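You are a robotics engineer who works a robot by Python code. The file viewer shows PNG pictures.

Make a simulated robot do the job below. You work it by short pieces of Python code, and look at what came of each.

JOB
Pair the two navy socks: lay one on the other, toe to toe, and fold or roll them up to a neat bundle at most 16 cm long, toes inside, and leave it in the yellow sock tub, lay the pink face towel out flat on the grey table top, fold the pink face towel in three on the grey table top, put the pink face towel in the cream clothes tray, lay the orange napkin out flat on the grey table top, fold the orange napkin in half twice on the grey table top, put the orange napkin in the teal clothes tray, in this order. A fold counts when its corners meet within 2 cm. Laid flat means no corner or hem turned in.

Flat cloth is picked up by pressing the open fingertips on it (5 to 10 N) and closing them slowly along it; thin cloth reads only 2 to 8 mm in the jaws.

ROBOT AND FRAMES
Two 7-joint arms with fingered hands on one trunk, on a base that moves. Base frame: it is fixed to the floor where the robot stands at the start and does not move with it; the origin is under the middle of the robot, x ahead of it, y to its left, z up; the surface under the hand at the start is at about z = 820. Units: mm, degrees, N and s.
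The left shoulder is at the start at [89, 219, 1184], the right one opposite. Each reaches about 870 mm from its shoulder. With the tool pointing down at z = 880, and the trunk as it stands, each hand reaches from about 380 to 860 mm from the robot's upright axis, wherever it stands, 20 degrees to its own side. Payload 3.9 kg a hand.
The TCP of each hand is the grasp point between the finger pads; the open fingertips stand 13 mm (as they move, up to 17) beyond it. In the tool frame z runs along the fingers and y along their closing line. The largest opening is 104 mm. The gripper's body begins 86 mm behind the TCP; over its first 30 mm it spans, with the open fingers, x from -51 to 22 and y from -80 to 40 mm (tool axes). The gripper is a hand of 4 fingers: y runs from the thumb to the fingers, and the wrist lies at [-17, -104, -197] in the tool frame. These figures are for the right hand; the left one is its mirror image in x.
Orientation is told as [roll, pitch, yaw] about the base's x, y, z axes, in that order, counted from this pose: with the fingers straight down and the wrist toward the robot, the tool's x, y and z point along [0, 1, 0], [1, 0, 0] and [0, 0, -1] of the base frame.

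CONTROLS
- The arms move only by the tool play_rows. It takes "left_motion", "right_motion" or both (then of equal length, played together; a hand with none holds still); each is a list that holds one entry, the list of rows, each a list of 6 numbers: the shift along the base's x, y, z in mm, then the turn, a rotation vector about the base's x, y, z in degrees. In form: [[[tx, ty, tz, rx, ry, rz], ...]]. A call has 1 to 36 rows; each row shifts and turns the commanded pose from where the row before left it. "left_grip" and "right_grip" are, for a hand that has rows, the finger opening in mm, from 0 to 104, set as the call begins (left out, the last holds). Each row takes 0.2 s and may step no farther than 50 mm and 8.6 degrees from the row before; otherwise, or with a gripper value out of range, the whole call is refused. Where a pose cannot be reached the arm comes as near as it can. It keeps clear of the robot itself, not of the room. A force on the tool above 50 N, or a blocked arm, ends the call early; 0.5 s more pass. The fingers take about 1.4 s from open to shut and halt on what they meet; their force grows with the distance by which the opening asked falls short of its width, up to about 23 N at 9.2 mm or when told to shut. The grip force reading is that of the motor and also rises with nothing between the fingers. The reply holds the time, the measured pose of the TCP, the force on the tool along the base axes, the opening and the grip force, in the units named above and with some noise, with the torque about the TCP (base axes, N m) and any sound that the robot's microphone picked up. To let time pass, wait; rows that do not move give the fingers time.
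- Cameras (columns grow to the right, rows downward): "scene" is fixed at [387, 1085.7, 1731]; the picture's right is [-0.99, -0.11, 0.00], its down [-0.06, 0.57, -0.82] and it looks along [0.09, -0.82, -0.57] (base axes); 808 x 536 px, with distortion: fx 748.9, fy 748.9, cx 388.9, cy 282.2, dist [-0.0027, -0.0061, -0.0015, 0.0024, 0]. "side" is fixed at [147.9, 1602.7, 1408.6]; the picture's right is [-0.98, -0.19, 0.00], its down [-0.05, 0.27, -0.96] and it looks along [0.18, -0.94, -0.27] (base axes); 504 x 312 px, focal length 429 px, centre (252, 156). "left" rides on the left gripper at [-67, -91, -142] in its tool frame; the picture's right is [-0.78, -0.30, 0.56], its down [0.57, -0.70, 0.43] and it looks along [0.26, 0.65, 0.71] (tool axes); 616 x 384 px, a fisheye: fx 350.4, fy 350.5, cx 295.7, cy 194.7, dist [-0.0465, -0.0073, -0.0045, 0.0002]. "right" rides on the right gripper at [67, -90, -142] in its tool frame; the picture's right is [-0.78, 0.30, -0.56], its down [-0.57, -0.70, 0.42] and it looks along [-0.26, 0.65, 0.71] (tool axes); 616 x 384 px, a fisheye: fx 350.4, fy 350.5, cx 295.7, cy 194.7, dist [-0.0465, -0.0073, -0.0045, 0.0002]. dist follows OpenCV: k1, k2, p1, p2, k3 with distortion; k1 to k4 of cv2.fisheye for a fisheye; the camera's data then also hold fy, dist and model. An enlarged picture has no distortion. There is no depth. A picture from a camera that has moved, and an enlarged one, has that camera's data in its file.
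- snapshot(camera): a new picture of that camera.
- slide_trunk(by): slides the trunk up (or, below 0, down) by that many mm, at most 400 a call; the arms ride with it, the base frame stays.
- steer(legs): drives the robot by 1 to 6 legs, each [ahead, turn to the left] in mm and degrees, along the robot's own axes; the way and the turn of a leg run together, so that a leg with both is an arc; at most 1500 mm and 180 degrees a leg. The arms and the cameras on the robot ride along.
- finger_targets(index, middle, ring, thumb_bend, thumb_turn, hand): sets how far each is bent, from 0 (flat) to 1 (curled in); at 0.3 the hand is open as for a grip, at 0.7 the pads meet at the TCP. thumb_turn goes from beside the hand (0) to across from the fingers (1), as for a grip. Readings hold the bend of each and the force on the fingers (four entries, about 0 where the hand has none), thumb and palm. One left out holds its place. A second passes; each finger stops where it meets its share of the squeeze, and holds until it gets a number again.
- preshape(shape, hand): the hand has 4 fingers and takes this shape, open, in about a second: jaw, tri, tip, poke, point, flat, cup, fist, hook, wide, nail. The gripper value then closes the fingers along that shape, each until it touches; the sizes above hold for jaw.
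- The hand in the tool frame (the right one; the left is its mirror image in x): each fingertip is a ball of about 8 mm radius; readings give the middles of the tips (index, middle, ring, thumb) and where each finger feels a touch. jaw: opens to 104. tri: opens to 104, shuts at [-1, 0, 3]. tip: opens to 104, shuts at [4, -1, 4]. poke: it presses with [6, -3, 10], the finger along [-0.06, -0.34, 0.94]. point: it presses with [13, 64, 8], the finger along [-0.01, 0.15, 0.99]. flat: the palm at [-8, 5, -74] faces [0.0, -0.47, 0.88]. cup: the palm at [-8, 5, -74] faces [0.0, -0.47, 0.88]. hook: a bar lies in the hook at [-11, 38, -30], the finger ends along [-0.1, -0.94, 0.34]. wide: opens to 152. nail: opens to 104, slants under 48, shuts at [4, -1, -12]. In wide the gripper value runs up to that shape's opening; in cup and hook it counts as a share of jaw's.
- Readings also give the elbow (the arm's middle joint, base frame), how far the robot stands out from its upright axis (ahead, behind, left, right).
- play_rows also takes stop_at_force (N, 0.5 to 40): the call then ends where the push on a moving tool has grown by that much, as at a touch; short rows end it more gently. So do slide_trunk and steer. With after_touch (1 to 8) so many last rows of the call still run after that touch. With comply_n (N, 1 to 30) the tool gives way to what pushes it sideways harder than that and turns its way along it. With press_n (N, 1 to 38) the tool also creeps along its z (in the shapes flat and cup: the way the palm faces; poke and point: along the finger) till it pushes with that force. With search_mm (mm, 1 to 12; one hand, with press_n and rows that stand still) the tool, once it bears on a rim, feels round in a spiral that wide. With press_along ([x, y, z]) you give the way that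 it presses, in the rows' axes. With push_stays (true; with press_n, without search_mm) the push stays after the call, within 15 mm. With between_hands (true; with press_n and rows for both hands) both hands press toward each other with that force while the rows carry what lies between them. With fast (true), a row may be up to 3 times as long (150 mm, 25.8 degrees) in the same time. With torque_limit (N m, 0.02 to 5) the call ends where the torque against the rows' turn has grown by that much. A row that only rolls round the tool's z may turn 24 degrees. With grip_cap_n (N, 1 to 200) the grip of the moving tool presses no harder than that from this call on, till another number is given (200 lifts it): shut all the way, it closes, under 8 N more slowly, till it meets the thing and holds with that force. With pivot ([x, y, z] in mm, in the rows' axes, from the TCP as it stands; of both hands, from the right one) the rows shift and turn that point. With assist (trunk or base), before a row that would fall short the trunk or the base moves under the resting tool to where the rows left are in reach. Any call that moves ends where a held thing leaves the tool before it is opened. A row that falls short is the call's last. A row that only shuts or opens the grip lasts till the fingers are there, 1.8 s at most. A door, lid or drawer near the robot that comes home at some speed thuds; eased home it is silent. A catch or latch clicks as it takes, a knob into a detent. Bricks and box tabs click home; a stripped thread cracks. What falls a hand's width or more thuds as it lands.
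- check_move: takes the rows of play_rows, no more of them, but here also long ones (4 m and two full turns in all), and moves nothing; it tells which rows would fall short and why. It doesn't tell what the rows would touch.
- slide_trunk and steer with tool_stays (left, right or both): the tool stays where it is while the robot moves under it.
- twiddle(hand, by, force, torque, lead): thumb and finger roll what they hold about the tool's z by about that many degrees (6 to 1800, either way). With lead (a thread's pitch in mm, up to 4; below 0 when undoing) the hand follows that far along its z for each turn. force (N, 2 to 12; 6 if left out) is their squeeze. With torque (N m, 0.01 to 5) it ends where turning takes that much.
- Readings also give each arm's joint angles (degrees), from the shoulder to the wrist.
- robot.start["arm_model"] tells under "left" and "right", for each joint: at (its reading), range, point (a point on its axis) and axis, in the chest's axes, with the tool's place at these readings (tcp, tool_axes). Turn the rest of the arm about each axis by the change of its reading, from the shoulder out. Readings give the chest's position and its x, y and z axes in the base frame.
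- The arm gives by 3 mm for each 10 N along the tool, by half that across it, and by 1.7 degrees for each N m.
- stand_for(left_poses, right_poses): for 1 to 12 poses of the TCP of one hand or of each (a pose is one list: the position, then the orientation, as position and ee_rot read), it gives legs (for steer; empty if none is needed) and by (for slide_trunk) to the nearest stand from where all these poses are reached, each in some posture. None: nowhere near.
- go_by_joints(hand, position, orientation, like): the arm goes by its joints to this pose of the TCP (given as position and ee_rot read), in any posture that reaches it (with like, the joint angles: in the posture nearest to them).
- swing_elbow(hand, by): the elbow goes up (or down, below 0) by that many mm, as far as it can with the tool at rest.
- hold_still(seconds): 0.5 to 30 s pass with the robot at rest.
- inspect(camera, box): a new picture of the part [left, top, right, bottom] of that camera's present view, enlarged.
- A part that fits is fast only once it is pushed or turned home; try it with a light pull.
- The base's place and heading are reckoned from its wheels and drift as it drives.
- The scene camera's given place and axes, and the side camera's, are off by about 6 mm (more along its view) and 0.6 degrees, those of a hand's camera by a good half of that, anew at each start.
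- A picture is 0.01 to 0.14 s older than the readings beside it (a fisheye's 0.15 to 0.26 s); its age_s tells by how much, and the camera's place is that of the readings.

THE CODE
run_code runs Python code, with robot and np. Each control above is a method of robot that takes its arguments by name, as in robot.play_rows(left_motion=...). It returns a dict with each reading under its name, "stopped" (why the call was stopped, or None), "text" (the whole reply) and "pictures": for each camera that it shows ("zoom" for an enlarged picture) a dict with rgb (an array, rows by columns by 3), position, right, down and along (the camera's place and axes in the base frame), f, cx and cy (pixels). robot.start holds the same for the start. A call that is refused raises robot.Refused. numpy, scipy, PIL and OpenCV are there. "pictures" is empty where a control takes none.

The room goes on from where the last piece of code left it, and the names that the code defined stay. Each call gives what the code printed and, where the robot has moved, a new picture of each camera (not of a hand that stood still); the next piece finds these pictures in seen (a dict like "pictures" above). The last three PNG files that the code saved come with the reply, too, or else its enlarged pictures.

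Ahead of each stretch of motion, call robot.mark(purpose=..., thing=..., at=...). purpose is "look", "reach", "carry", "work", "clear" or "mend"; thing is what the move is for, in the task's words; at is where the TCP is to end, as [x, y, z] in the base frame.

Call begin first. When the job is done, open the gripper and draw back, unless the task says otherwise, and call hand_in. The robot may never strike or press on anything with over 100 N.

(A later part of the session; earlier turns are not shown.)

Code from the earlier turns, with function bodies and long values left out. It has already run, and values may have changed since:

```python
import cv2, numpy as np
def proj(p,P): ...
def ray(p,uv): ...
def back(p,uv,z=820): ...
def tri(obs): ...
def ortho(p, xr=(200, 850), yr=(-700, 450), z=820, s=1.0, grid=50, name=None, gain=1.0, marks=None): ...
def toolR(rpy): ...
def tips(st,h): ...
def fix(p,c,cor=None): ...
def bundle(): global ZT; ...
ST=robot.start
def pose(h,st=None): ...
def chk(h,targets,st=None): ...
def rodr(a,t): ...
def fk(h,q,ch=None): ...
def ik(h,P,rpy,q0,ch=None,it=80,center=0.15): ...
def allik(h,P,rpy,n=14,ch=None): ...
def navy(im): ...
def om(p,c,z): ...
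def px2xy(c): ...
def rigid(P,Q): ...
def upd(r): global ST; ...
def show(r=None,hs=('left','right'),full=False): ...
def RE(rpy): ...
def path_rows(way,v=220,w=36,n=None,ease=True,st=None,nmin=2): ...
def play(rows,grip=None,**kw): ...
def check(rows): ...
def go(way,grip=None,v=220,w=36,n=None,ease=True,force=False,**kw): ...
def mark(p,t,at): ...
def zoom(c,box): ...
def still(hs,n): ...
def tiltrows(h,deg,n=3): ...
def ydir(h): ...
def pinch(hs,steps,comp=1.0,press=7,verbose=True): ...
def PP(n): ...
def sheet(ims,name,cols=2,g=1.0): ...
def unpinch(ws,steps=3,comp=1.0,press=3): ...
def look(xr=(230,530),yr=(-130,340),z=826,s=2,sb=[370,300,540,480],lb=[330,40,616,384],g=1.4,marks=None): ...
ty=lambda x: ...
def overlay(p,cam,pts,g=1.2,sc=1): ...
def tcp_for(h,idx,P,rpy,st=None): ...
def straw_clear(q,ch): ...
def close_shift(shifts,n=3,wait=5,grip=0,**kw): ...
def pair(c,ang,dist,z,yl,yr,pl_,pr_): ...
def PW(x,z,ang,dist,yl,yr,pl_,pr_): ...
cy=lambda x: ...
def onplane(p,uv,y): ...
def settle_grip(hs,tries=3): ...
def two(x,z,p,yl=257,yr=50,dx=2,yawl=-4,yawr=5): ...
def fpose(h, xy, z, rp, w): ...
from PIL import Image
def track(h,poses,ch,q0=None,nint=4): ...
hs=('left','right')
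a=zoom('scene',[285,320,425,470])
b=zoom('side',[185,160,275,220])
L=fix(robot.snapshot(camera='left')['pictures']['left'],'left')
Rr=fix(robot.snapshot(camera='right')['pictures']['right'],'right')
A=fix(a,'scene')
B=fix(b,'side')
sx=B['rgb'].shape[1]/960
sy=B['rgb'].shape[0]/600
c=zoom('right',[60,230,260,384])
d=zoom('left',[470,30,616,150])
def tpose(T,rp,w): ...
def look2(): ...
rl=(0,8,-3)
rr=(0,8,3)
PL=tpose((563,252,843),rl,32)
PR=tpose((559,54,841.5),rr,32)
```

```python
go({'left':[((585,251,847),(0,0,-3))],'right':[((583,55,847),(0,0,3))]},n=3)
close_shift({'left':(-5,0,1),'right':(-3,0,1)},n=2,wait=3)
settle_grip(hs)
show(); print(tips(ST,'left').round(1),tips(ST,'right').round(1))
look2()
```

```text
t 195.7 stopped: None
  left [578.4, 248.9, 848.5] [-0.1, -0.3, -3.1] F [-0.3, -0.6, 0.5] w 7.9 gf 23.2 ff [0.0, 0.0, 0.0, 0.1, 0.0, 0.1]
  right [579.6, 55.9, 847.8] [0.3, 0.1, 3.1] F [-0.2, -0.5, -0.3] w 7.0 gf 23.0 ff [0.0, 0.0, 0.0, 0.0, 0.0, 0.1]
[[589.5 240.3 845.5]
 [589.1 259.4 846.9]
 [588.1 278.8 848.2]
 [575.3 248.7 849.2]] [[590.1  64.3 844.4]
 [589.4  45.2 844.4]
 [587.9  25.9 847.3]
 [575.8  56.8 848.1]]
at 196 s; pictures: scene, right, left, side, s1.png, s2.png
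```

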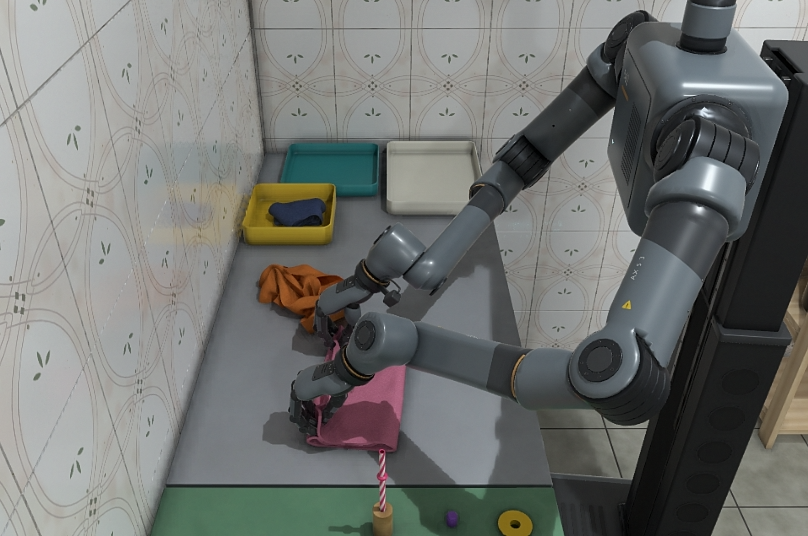

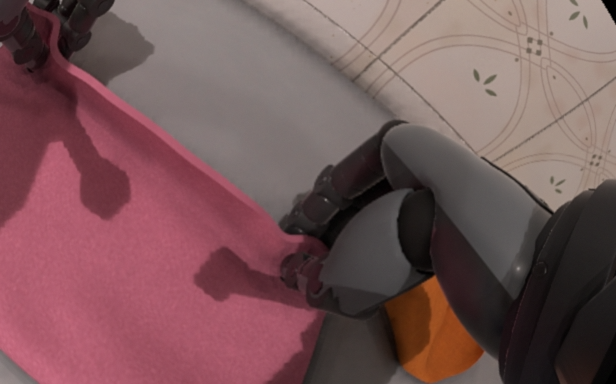

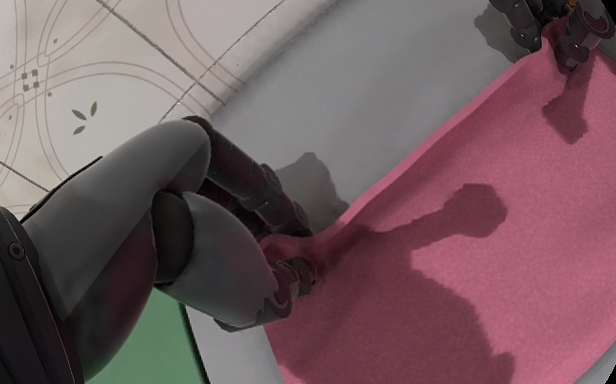

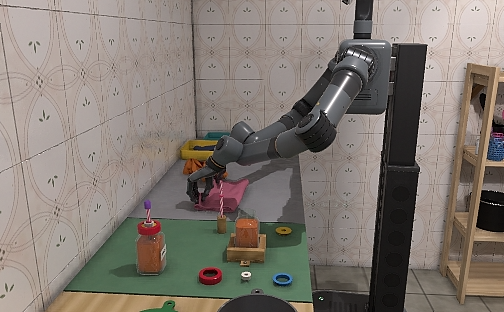

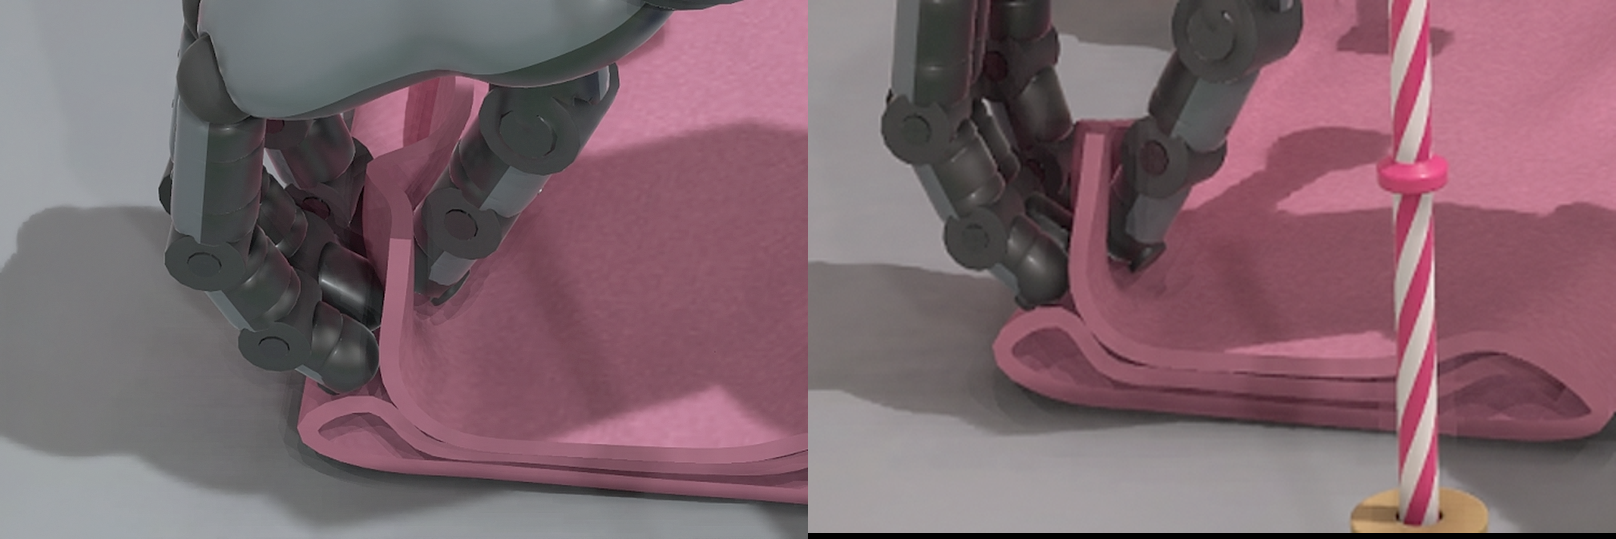

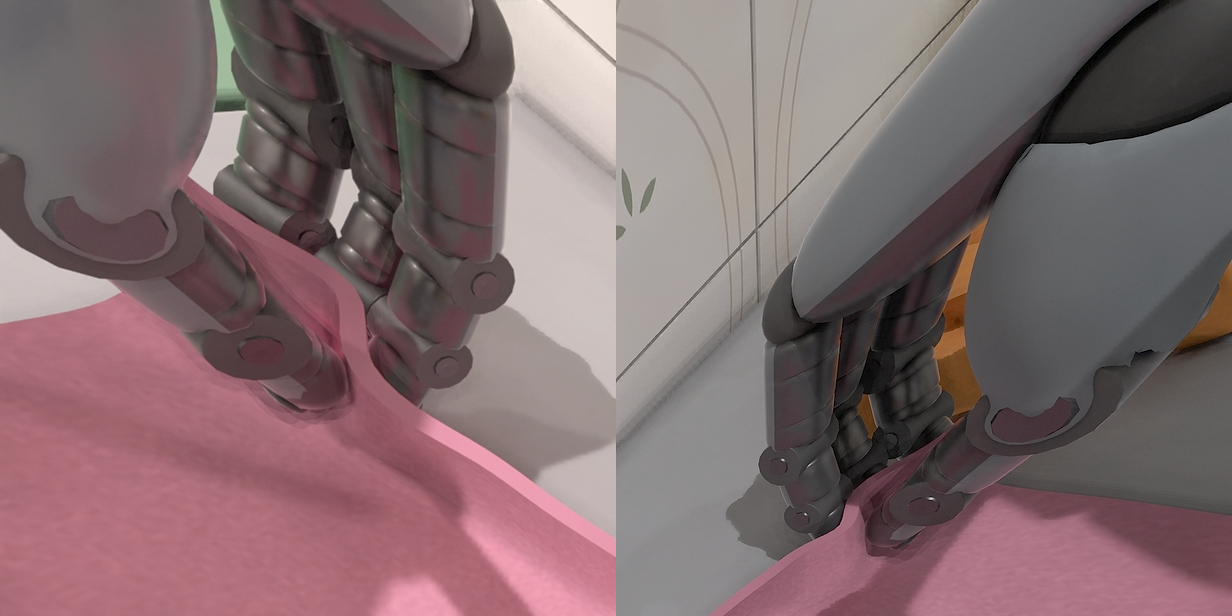

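```python
mark('mend','pink face towel',[482,250,938])
pts=[(562,880,3),(525,918,5),(482,938,5)]
go({'left':[((x,250,z),(0,p,-3)) for x,z,p in pts],'right':[((x+2,55,z),(0,p,3)) for x,z,p in pts]},v=130)
show()
a=zoom('scene',[285,300,465,470]); b=zoom('side',[185,160,275,220])
Image.fromarray(a['rgb']).save('a.png'); Image.fromarray(b['rgb']).resize((960,600)).save('b.png')
ortho(fix(a,'scene'),(400,680),(-30,330),828,2.2,name='o.png')
```

```text
t 197.7 stopped: None
  left [481.9, 250.7, 938.2] [-0.1, 4.7, -3.0] F [-0.6, -1.0, 0.5] w 2.4 gf 23.1 ff [0.1, 0.1, 0.0, 0.1, 0.1, 0.1]
  right [483.4, 54.7, 937.8] [0.1, 4.8, 2.9] F [0.3, 1.0, 0.3] w 2.0 gf 22.9 ff [0.0, 0.0, 0.0, 0.0, 0.1, 0.0]
at 198 s; pictures: scene, right, left, side, a.png, b.png, o.png
```

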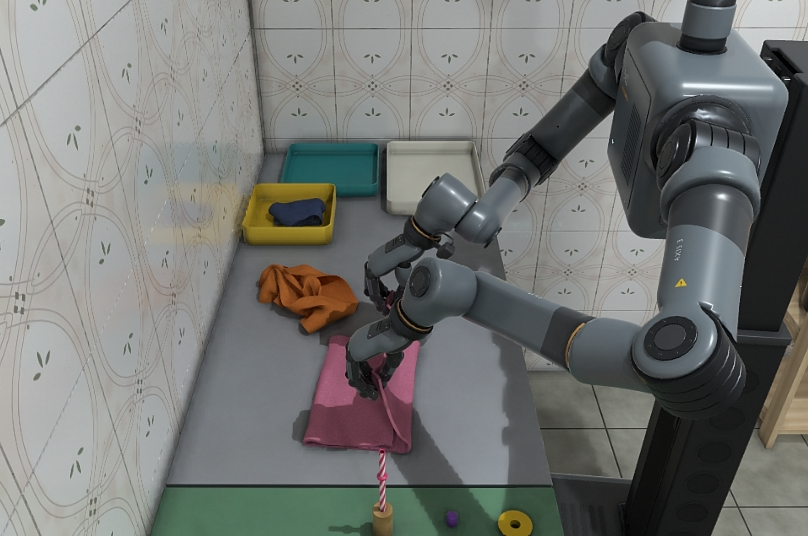

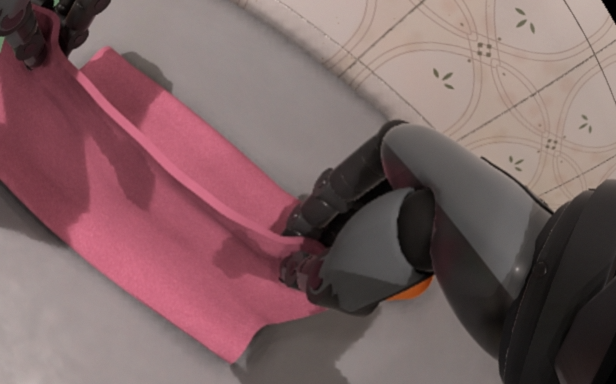

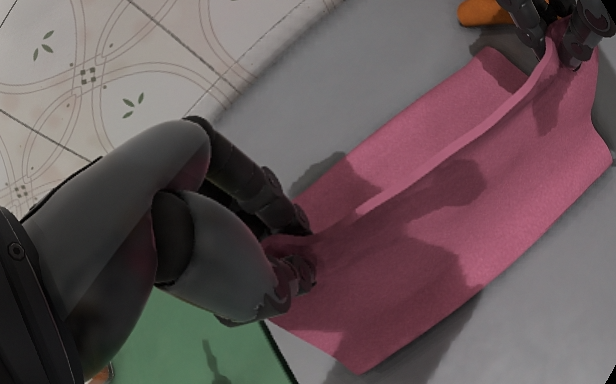

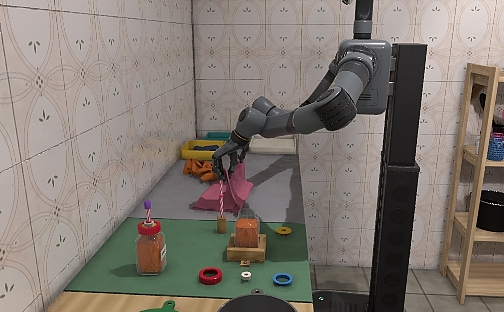

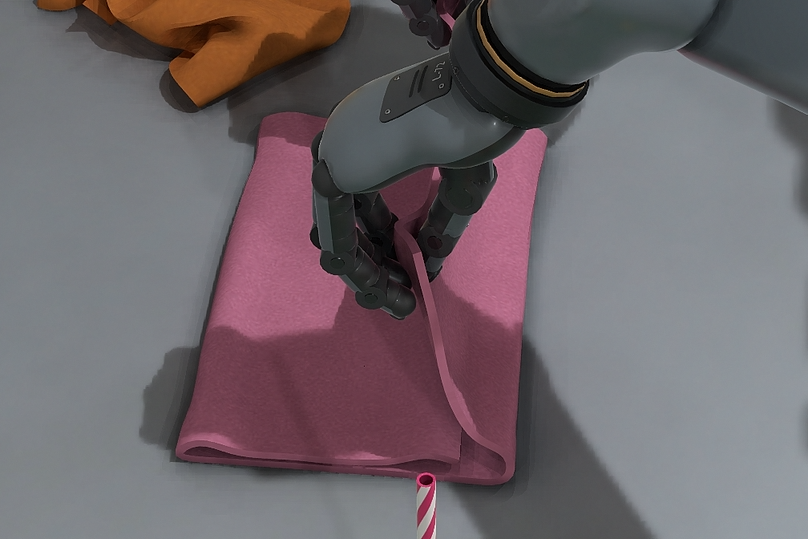

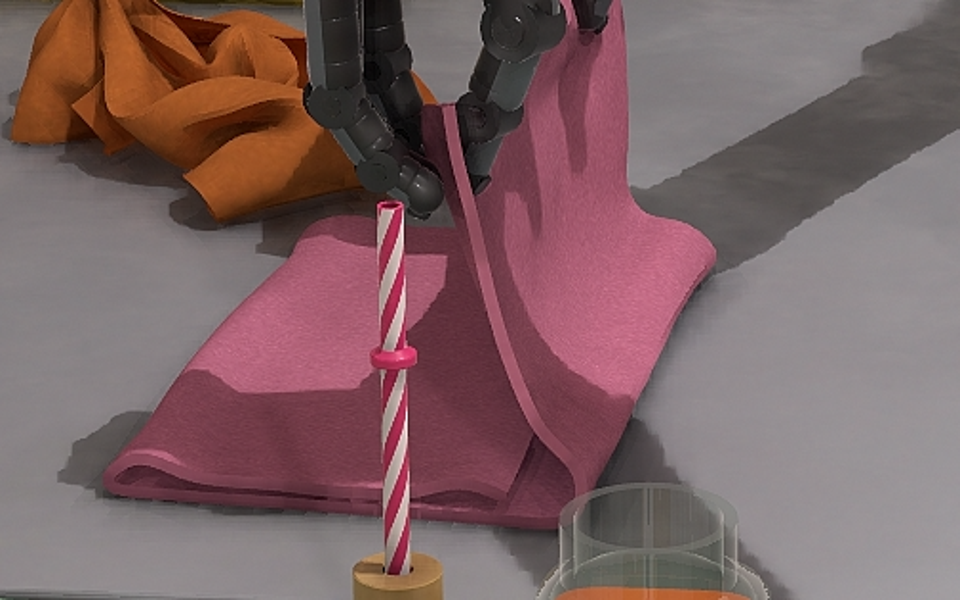

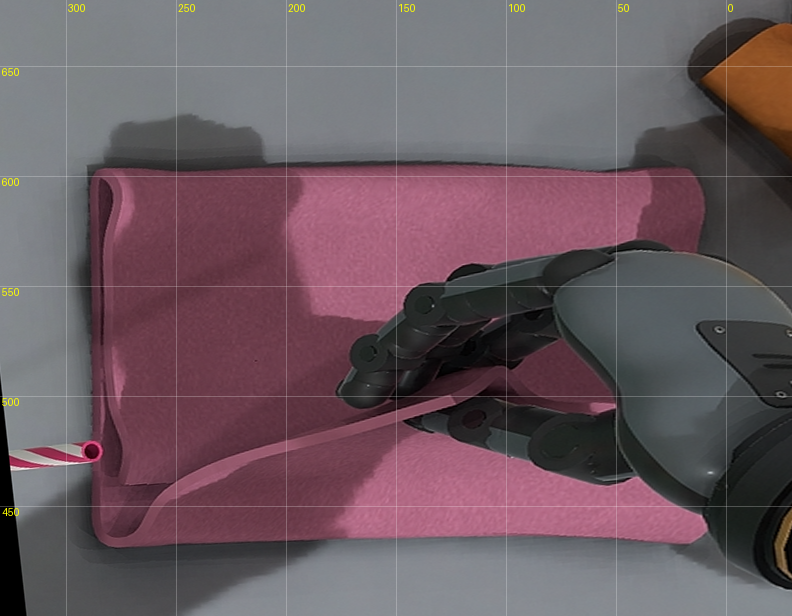

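```python
mark('work','pink face towel',[561,249,853])
pts=[(520,914,8),(548,880,12),(561,853,15)]
go({'left':[((x,249.5,z),(0,p,-3)) for x,z,p in pts],'right':[((x+dx,55,z),(0,p,3)) for (x,z,p),dx in zip(pts,(3,5,6))]},v=130)
show()
a=zoom('scene',[285,300,465,470]); b=zoom('side',[185,160,275,220])
Image.fromarray(a['rgb']).save('a.png'); Image.fromarray(b['rgb']).resize((960,600)).save('b.png')
ortho(fix(a,'scene'),(400,680),(-30,330),828,2.2,name='o.png')
```

```text
t 199.6 stopped: None
  left [561.6, 249.9, 851.9] [-0.2, 15.2, -3.1] F [-0.3, -0.7, -0.1] w 2.6 gf 23.4 ff [0.0, 0.1, 0.1, 0.0, 0.0, 0.0]
  right [567.5, 55.1, 854.0] [-0.2, 15.2, 3.0] F [-0.8, 0.4, -0.4] w 1.9 gf 23.0 ff [0.1, 0.0, 0.1, 0.0, 0.0, 0.1]
at 200 s; pictures: scene, right, left, side, a.png, b.png, o.png
```

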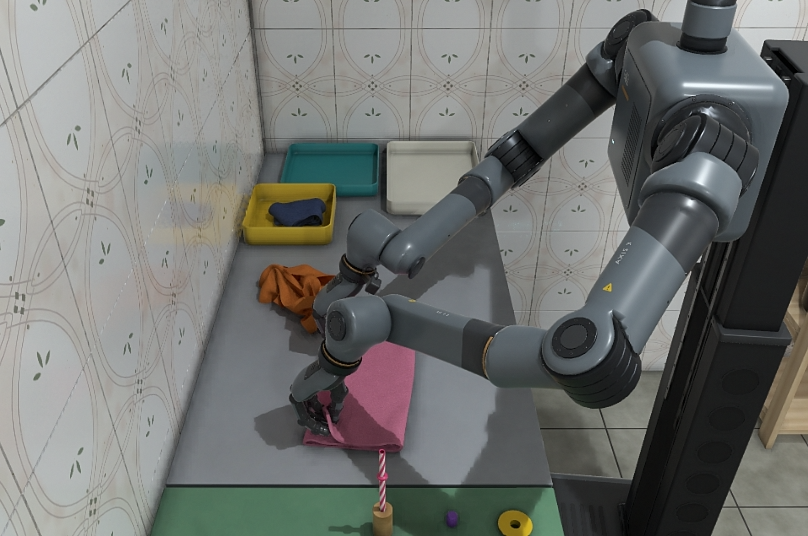

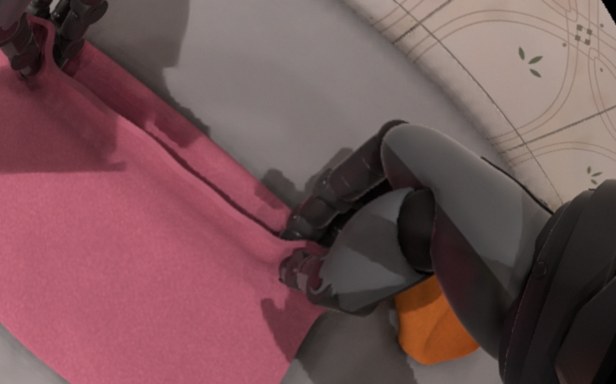

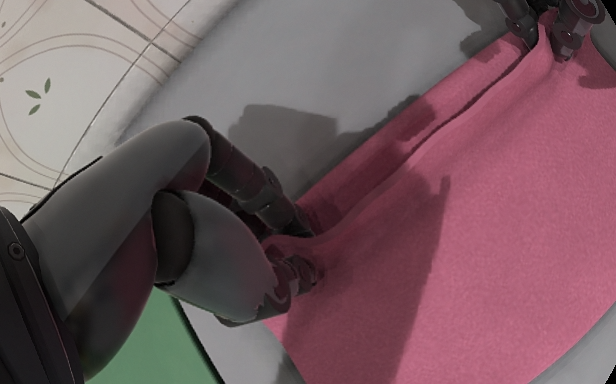

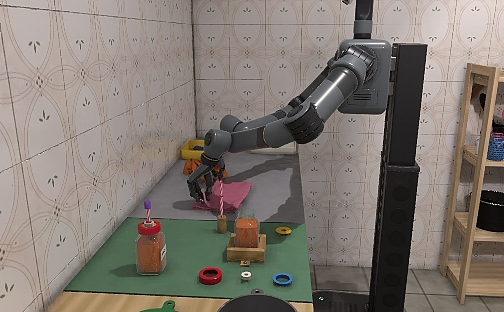

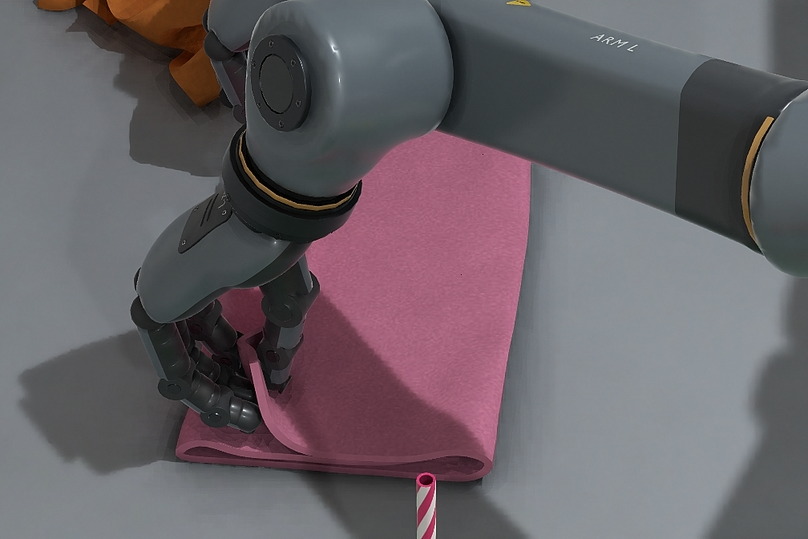

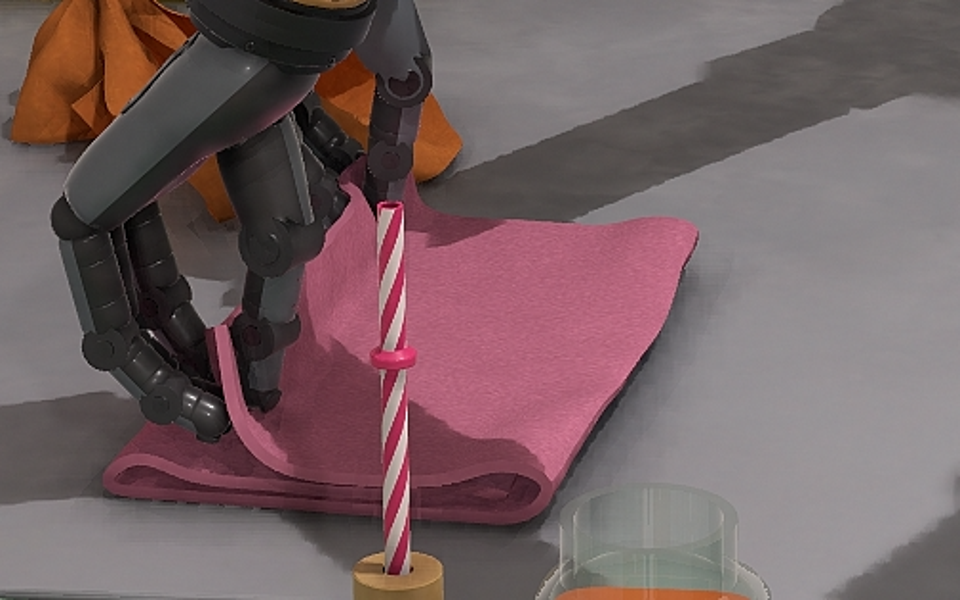

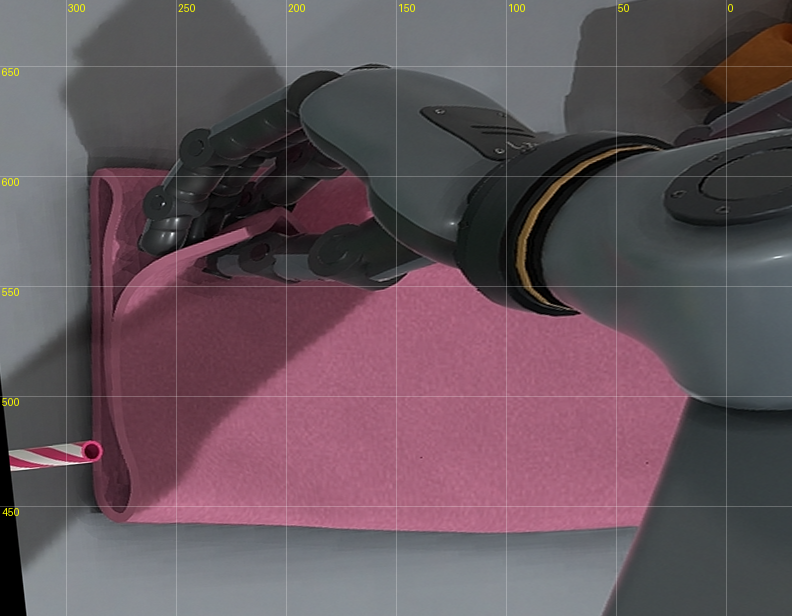

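```python
go({'left':[((565,250,853),(0,16,-3))],'right':[((574,54.5,853),(0,16,3))]},n=2)
mark('clear','pink face towel',[590,250,868])
go({'left':[((582,250,864),(0,14,-3))],'right':[((589,54.5,864),(0,14,3))]},grip={'left':60,'right':60},n=4)
show()
a=zoom('scene',[285,300,465,470]); b=zoom('side',[185,160,275,220])
Image.fromarray(a['rgb']).save('a.png'); Image.fromarray(b['rgb']).resize((960,600)).save('b.png')
ortho(fix(a,'scene'),(400,680),(-30,330),828,2.2,name='o.png')
```

```text
t 202.0 stopped: None
  left [581.9, 249.6, 861.9] [-0.1, 14.1, -3.1] F [0.1, -0.6, 0.3] w 61.9 gf 0.1 ff [0.0, 0.0, 0.0, 0.0, 0.0, 0.1]
  right [587.8, 52.8, 863.5] [0.1, 14.1, 3.2] F [0.5, 0.1, 0.4] w 59.5 gf 0.0 ff [0.0, 0.0, 0.0, 0.1, 0.0, 0.1]
at 202 s; pictures: scene, right, left, side, a.png, b.png, o.png
```

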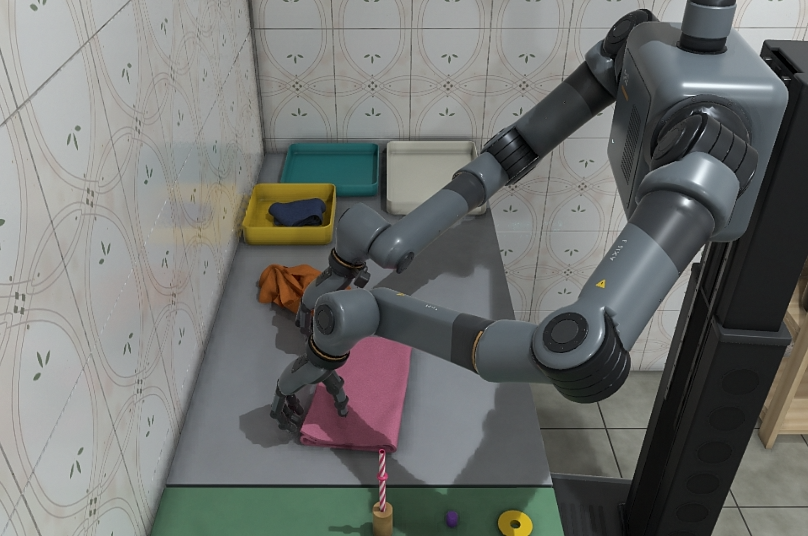

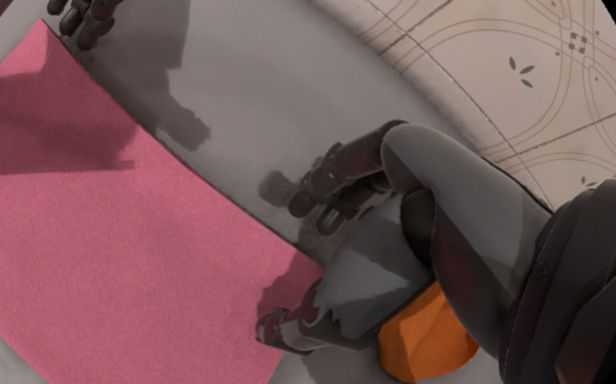

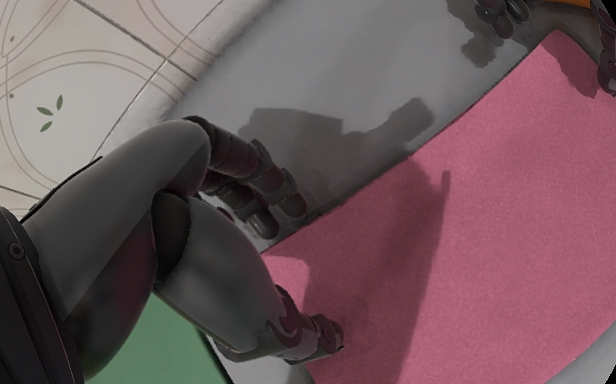

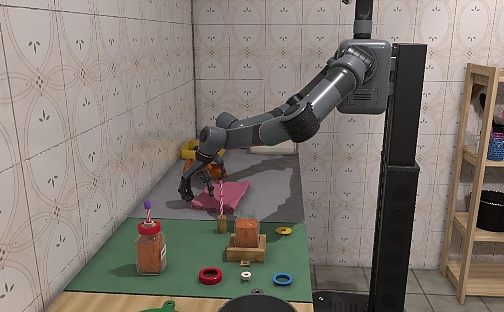

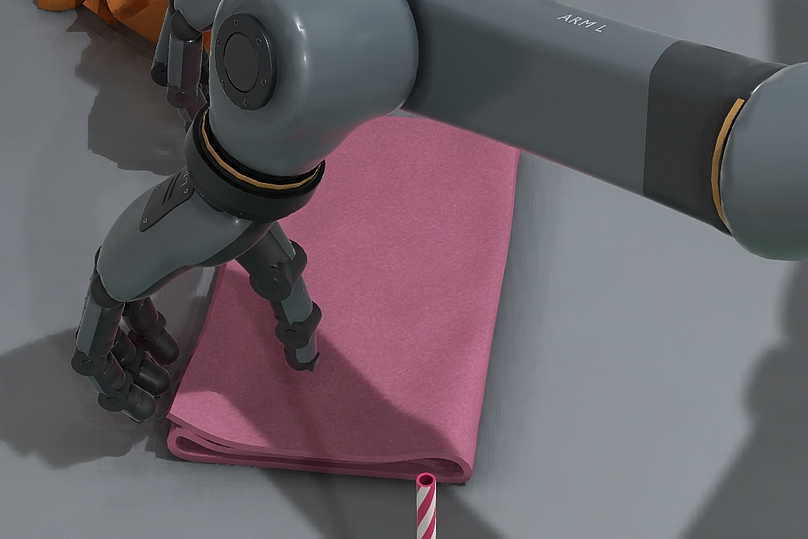

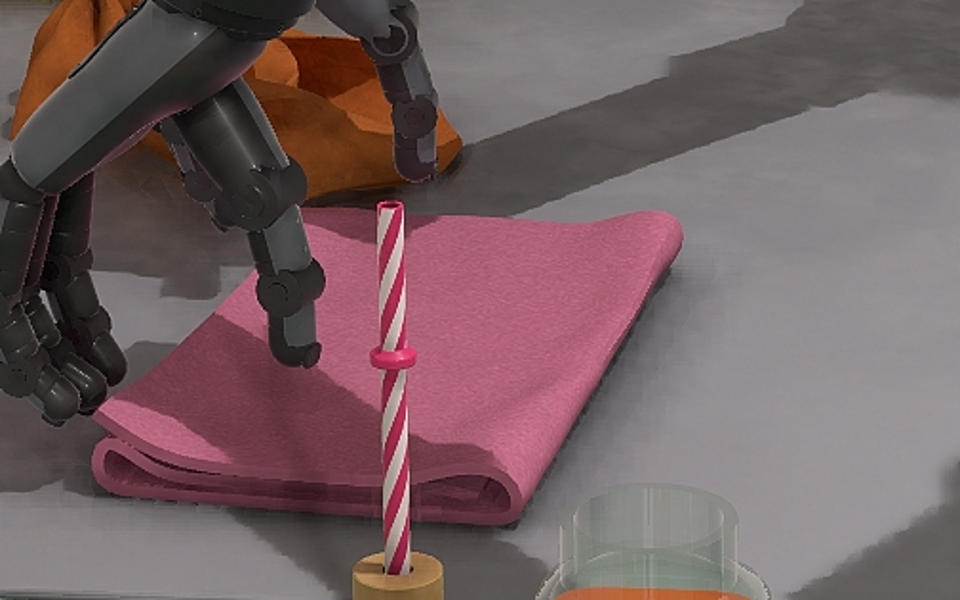

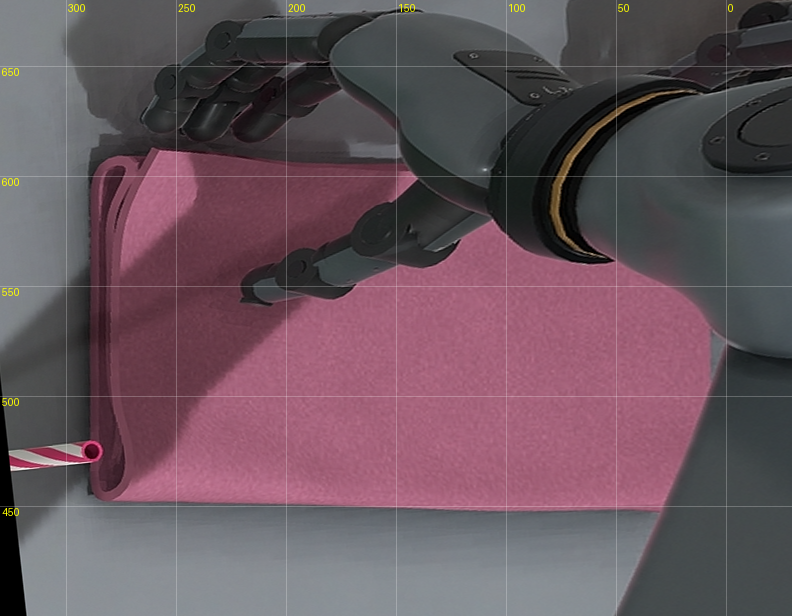

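```python
def plane_img(p,y0,xr,zr,s=5,name='p.png',gain=1.6):
    xs=np.arange(xr[1],xr[0],-1/s); zs=np.arange(zr[1],zr[0],-1/s)
    X,Z=np.meshgrid(xs,zs); P=np.stack([X,np.full_like(X,y0),Z],-1).reshape(-1,3)
    uv=np.array(proj(p,P)).reshape(len(zs),len(xs),2).astype(np.float32)
    import cv2
    im=cv2.remap(p['rgb'],uv[...,0],uv[...,1],cv2.INTER_CUBIC)
    im=np.clip(im.astype(float)*gain,0,255).astype(np.uint8)
    from PIL import ImageDraw
    I=Image.fromarray(im);D=ImageDraw.Draw(I)
    for x in range(int(np.ceil(xr[0]/10)*10),int(xr[1]),10):
        u=(xr[1]-x)*s; D.line([(u,0),(u,8)],fill=(255,255,0)); D.line([(u,im.shape[0]-8),(u,im.shape[0])],fill=(255,255,0)); D.text((u+2,8),str(x),fill=(255,255,0))
    for z in range(int(np.ceil(zr[0]/10)*10),int(zr[1]),10):
        v=(zr[1]-z)*s; D.line([(0,v),(8,v)],fill=(255,255,0)); D.text((10,v-5),str(z),fill=(255,255,0))
    return np.array(I)
a=fix(zoom('scene',[295,405,410,480]),'scene'); b=fix(zoom('side',[186,190,242,222]),'side')
i1=plane_img(a,284,(440,625),(805,865),7); i2=plane_img(b,284,(440,625),(805,865),7)
Image.fromarray(np.vstack([i1,i2])).save('p.png')
```

```text
at 202 s; pictures: p.png
```

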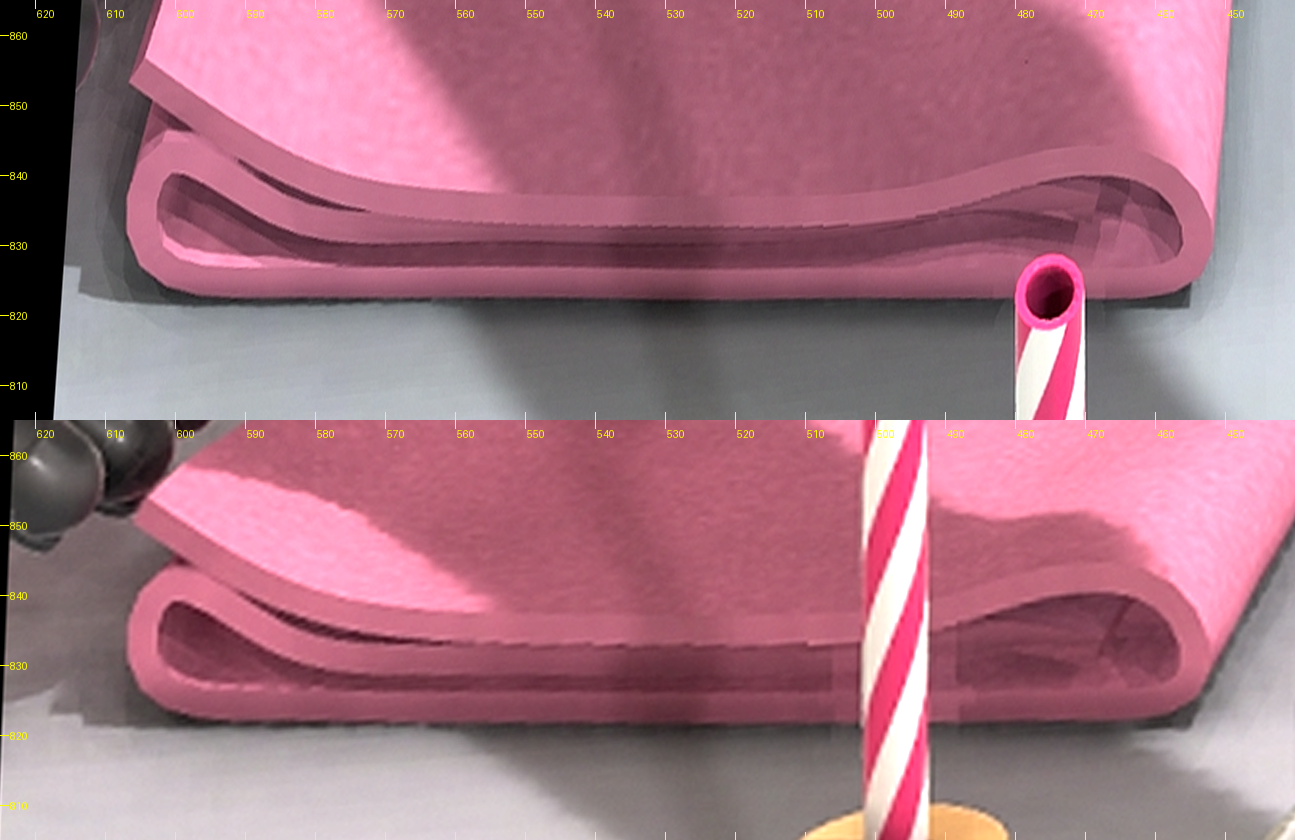

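```python
mark('work','pink face towel',[562,263,848])
rl=(0,9,-2); rr=(0,9,2)
def fp(h,x,y,z,rp,w=60): return fpose(h,(x,y),z,rp,w)
go({'left':[(fp('left',614,256,868,rl),rl),(fp('left',599,263,870,rl),rl),(fp('left',595,263,852,rl),rl),(fp('left',595,263,840,rl),rl)],
    'right':[(fp('right',618,48,864,rr),rr),(fp('right',599,42,866,rr),rr),(fp('right',594,42,852,rr),rr),(fp('right',594,42,840,rr),rr)]},v=70)
show(); print(tips(ST,'left').round(1),tips(ST,'right').round(1))
def prof(y0=284):
    a=fix(zoom('scene',[295,405,410,480]),'scene'); b=fix(zoom('side',[186,190,242,222]),'side')
    i1=plane_img(a,y0,(440,625),(805,865),7); i2=plane_img(b,y0,(440,625),(805,865),7)
    Image.fromarray(np.vstack([i1,i2])).save('p.png')
prof()
```

```text
t 203.9 stopped: None
  left [559.0, 264.3, 853.2] [0.3, 8.6, -1.8] F [-0.7, -0.5, 3.4] w 61.6 gf 0.0 ff [0.0, 0.1, 0.1, 0.0, 0.0, 0.1]
  right [556.0, 39.3, 850.8] [0.3, 9.1, 1.7] F [0.2, 0.6, 0.7] w 59.7 gf 0.0 ff [0.0, 0.1, 0.0, 0.1, 0.0, 0.0]
[[594.3 253.2 843.4]
 [595.  275.  843.9]
 [597.4 295.9 847.2]
 [519.9 265.4 856.1]] [[592.7  50.2 841.1]
 [593.5  28.5 841. ]
 [594.7   7.6 844.7]
 [516.9  38.3 853.9]]
at 204 s; pictures: scene, right, left, side, p.png
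```

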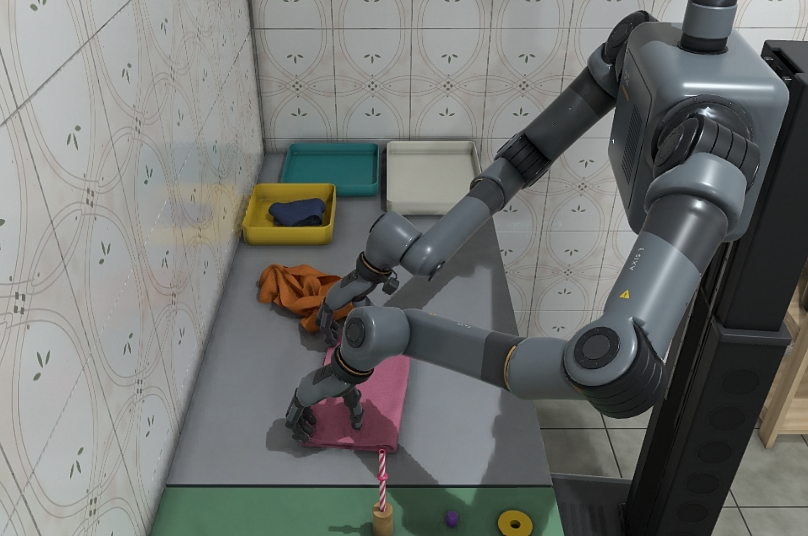

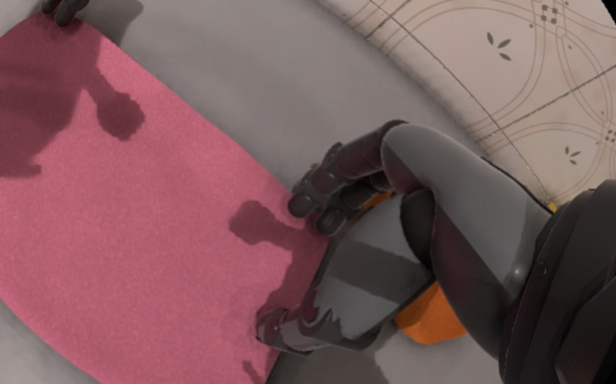

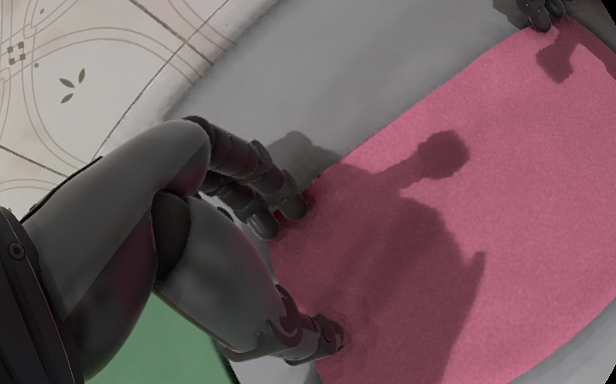

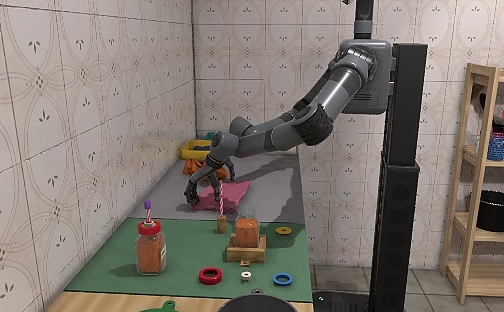

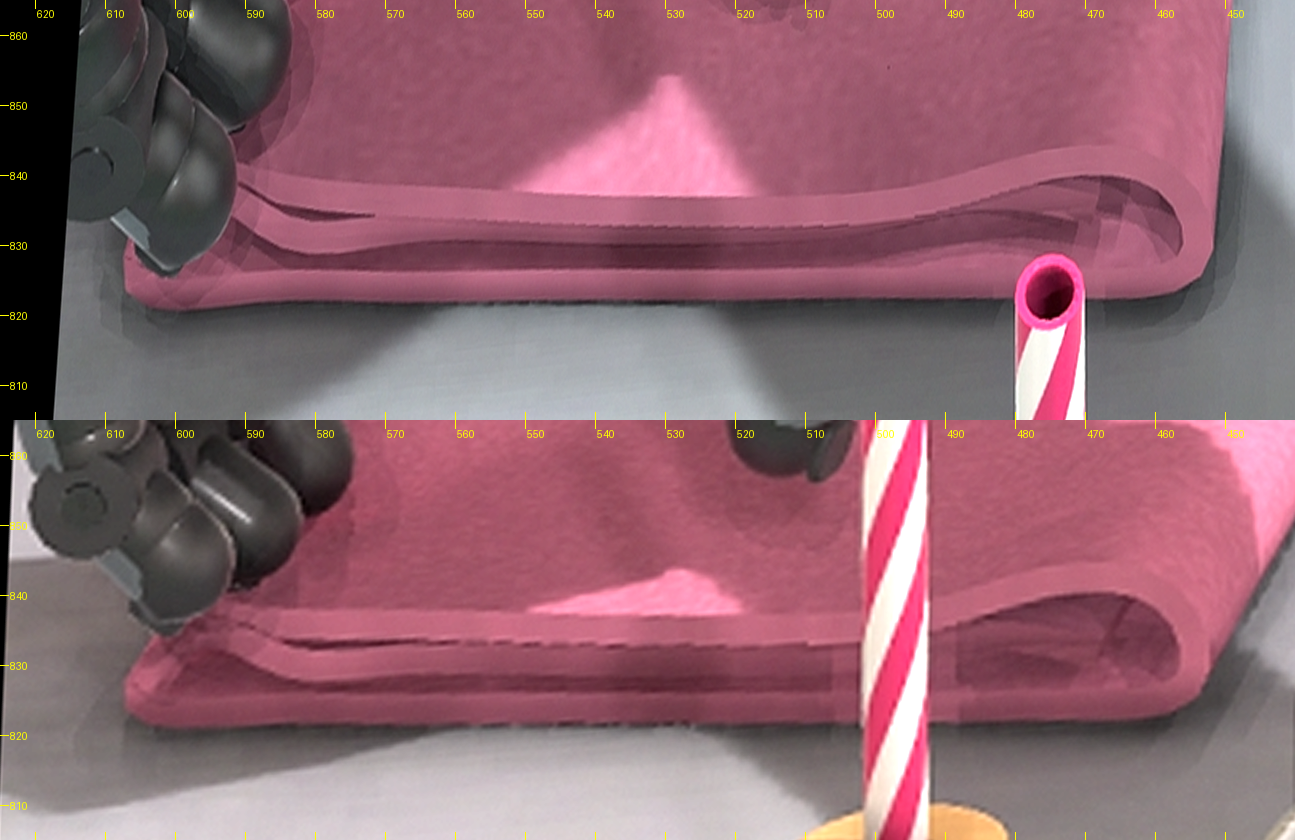

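```python
mark('clear','pink face towel',[575,250,895])
go({'left':[((560,263,872),(0,9,-2)),((578,250,897),(0,9,-2))],'right':[((557,40,872),(0,9,2)),((575,53,897),(0,9,2))]},v=90)
show()
prof()
a=zoom('scene',[480,380,808,536]); b=zoom('side',[270,200,450,312])
Image.fromarray(np.clip(a['rgb']*1.6,0,255).astype(np.uint8)).save('a.png'); Image.fromarray(np.clip(b['rgb']*1.6,0,255).astype(np.uint8)).resize((1008,624)).save('b.png')
print({k:v for k,v in robot.start.items() if k not in ('pictures','arm_model','text')})
print(robot.start['text'][:3000])
```

```text
t 205.3 stopped: None
  left [578.5, 249.1, 896.2] [0.1, 9.1, -1.8] F [0.3, -1.2, 0.5] w 62.2 gf 0.0 ff [0.0, 0.1, 0.1, 0.0, 0.0, 0.1]
  right [576.5, 54.7, 897.4] [-0.5, 9.0, 2.0] F [0.0, -1.1, 0.2] w 59.7 gf 0.1 ff [0.1, 0.0, 0.0, 0.0, 0.1, 0.0]
{'stopped': None, 'clock': 0.0, 'left_position': [601.8, 75.5, 1095.3], 'left_ee_rot': [0.0, 0.1, 0.0], 'left_contact_force': [-0.5, -0.3, 0.2], 'left_torque': [-0.01, 0.01, -0.01], 'left_width': 103.6, 'left_gripper_force': 0.0, 'left_shape': 'jaw', 'left_bend': [0.3, 0.3, 0.3, 0.3, 0.98], 'left_finger forces': [0.0, 0.0, 0.1, 0.1, 0.0, 0.0], 'left_fingertips': [[-10.9, 59.0, 3.1], [11.1, 60.2, 4.9], [34.7, 60.3, 0.6], [0.3, -60.5, 1.3]], 'left_joint angles': [65.1, 45.9, -43.5, 112.4, 49.7, -98.3, 64.3], 'left_elbow': [338.2, 361.7, 1132.2], 'right_position': [521.3, -294.7, 1095.3], 'right_ee_rot': [0.0, 0.0, 0.0], 'right_contact_force': [-0.2, -0.1, 0.0], 'right_torque': [0.01, 0.0, -0.04], 'right_width': 103.7, 'right_gripper_force': 0.2, 'right_shape': 'jaw', 'right_bend': [0.3, 0.3, 0.3, 0.3, 0.98], 'right_finger forces': [0.0, 0.1, 0.0, 0.1, 0.0, 0.0], 'right_fingertips': [[11.8, 59.1, 2.8], [-10.8, 60.1, 3.7], [-34.5, 58.3, -0.3], [-0.3, -59.6, 1.3]], 'right_joint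 angles': [29.2, 87.7, -5.6, 110.2, -100.4, 78.5, -150.5], 'right_elbow': [152.3, -500.5, 1184.5], 'trunk travel left (down, up)': [-625.0, 315.0], 'robot x, y, heading': [-0.4, -0.2, -0.1], 'stands out': [679.0, 235.0, 435.0, 571.0], 'chest position': [1.4, -0.4, 1173.3], 'chest axes': [[1.0, 0.0, -0.0002], [0.0, 1.0, 0.0001], [0.0002, -0.0001, 1.0]]}
clock: 0.0
left_position: [601.8, 75.5, 1095.3]
left_ee_rot: [0.0, 0.1, 0.0]
left_contact_force: [-0.5, -0.3, 0.2]
left_torque: [-0.01, 0.01, -0.01]
left_width: 103.6
left_gripper_force: 0.0
left_shape: jaw
left_bend: [0.3, 0.3, 0.3, 0.3, 0.98]
left_finger forces: [0.0, 0.0, 0.1, 0.1, 0.0, 0.0]
left_fingertips: [[-10.9, 59.0, 3.1], [11.1, 60.2, 4.9], [34.7, 60.3, 0.6], [0.3, -60.5, 1.3]]
left_joint angles: [65.1, 45.9, -43.5, 112.4, 49.7, -98.3, 64.3]
left_elbow: [338.2, 361.7, 1132.2]
right_position: [521.3, -294.7, 1095.3]
right_ee_rot: [0.0, 0.0, 0.0]
right_contact_force: [-0.2, -0.1, 0.0]
right_torque: [0.01, 0.0, -0.04]
right_width: 103.7
right_gripper_force: 0.2
right_shape: jaw
right_bend: [0.3, 0.3, 0.3, 0.3, 0.98]
right_finger forces: [0.0, 0.1, 0.0, 0.1, 0.0, 0.0]
right_fingertips: [[11.8, 59.1, 2.8], [-10.8, 60.1, 3.7], [-34.5, 58.3, -0.3], [-0.3, -59.6, 1.3]]
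right_joint angles: [29.2, 87.7, -5.6, 110.2, -100.4, 78.5, -150.5]
right_elbow: [152.3, -500.5, 1184.5]
trunk travel left (down, up): [-625.0, 315.0]
robot x, y, heading: [-0.4, -0.2, -0.1]
stands out: [679.0, 235.0, 435.0, 571.0]
chest position: [1.4, -0.4, 1173.3]
chest axes: [[1.0, 0.0, -0.0002], [0.0, 1.0, 0.0001], [0.0002, -0.0001, 1.0]]
at 205 s; pictures: scene, right, left, side, p.png, a.png, b.png
```

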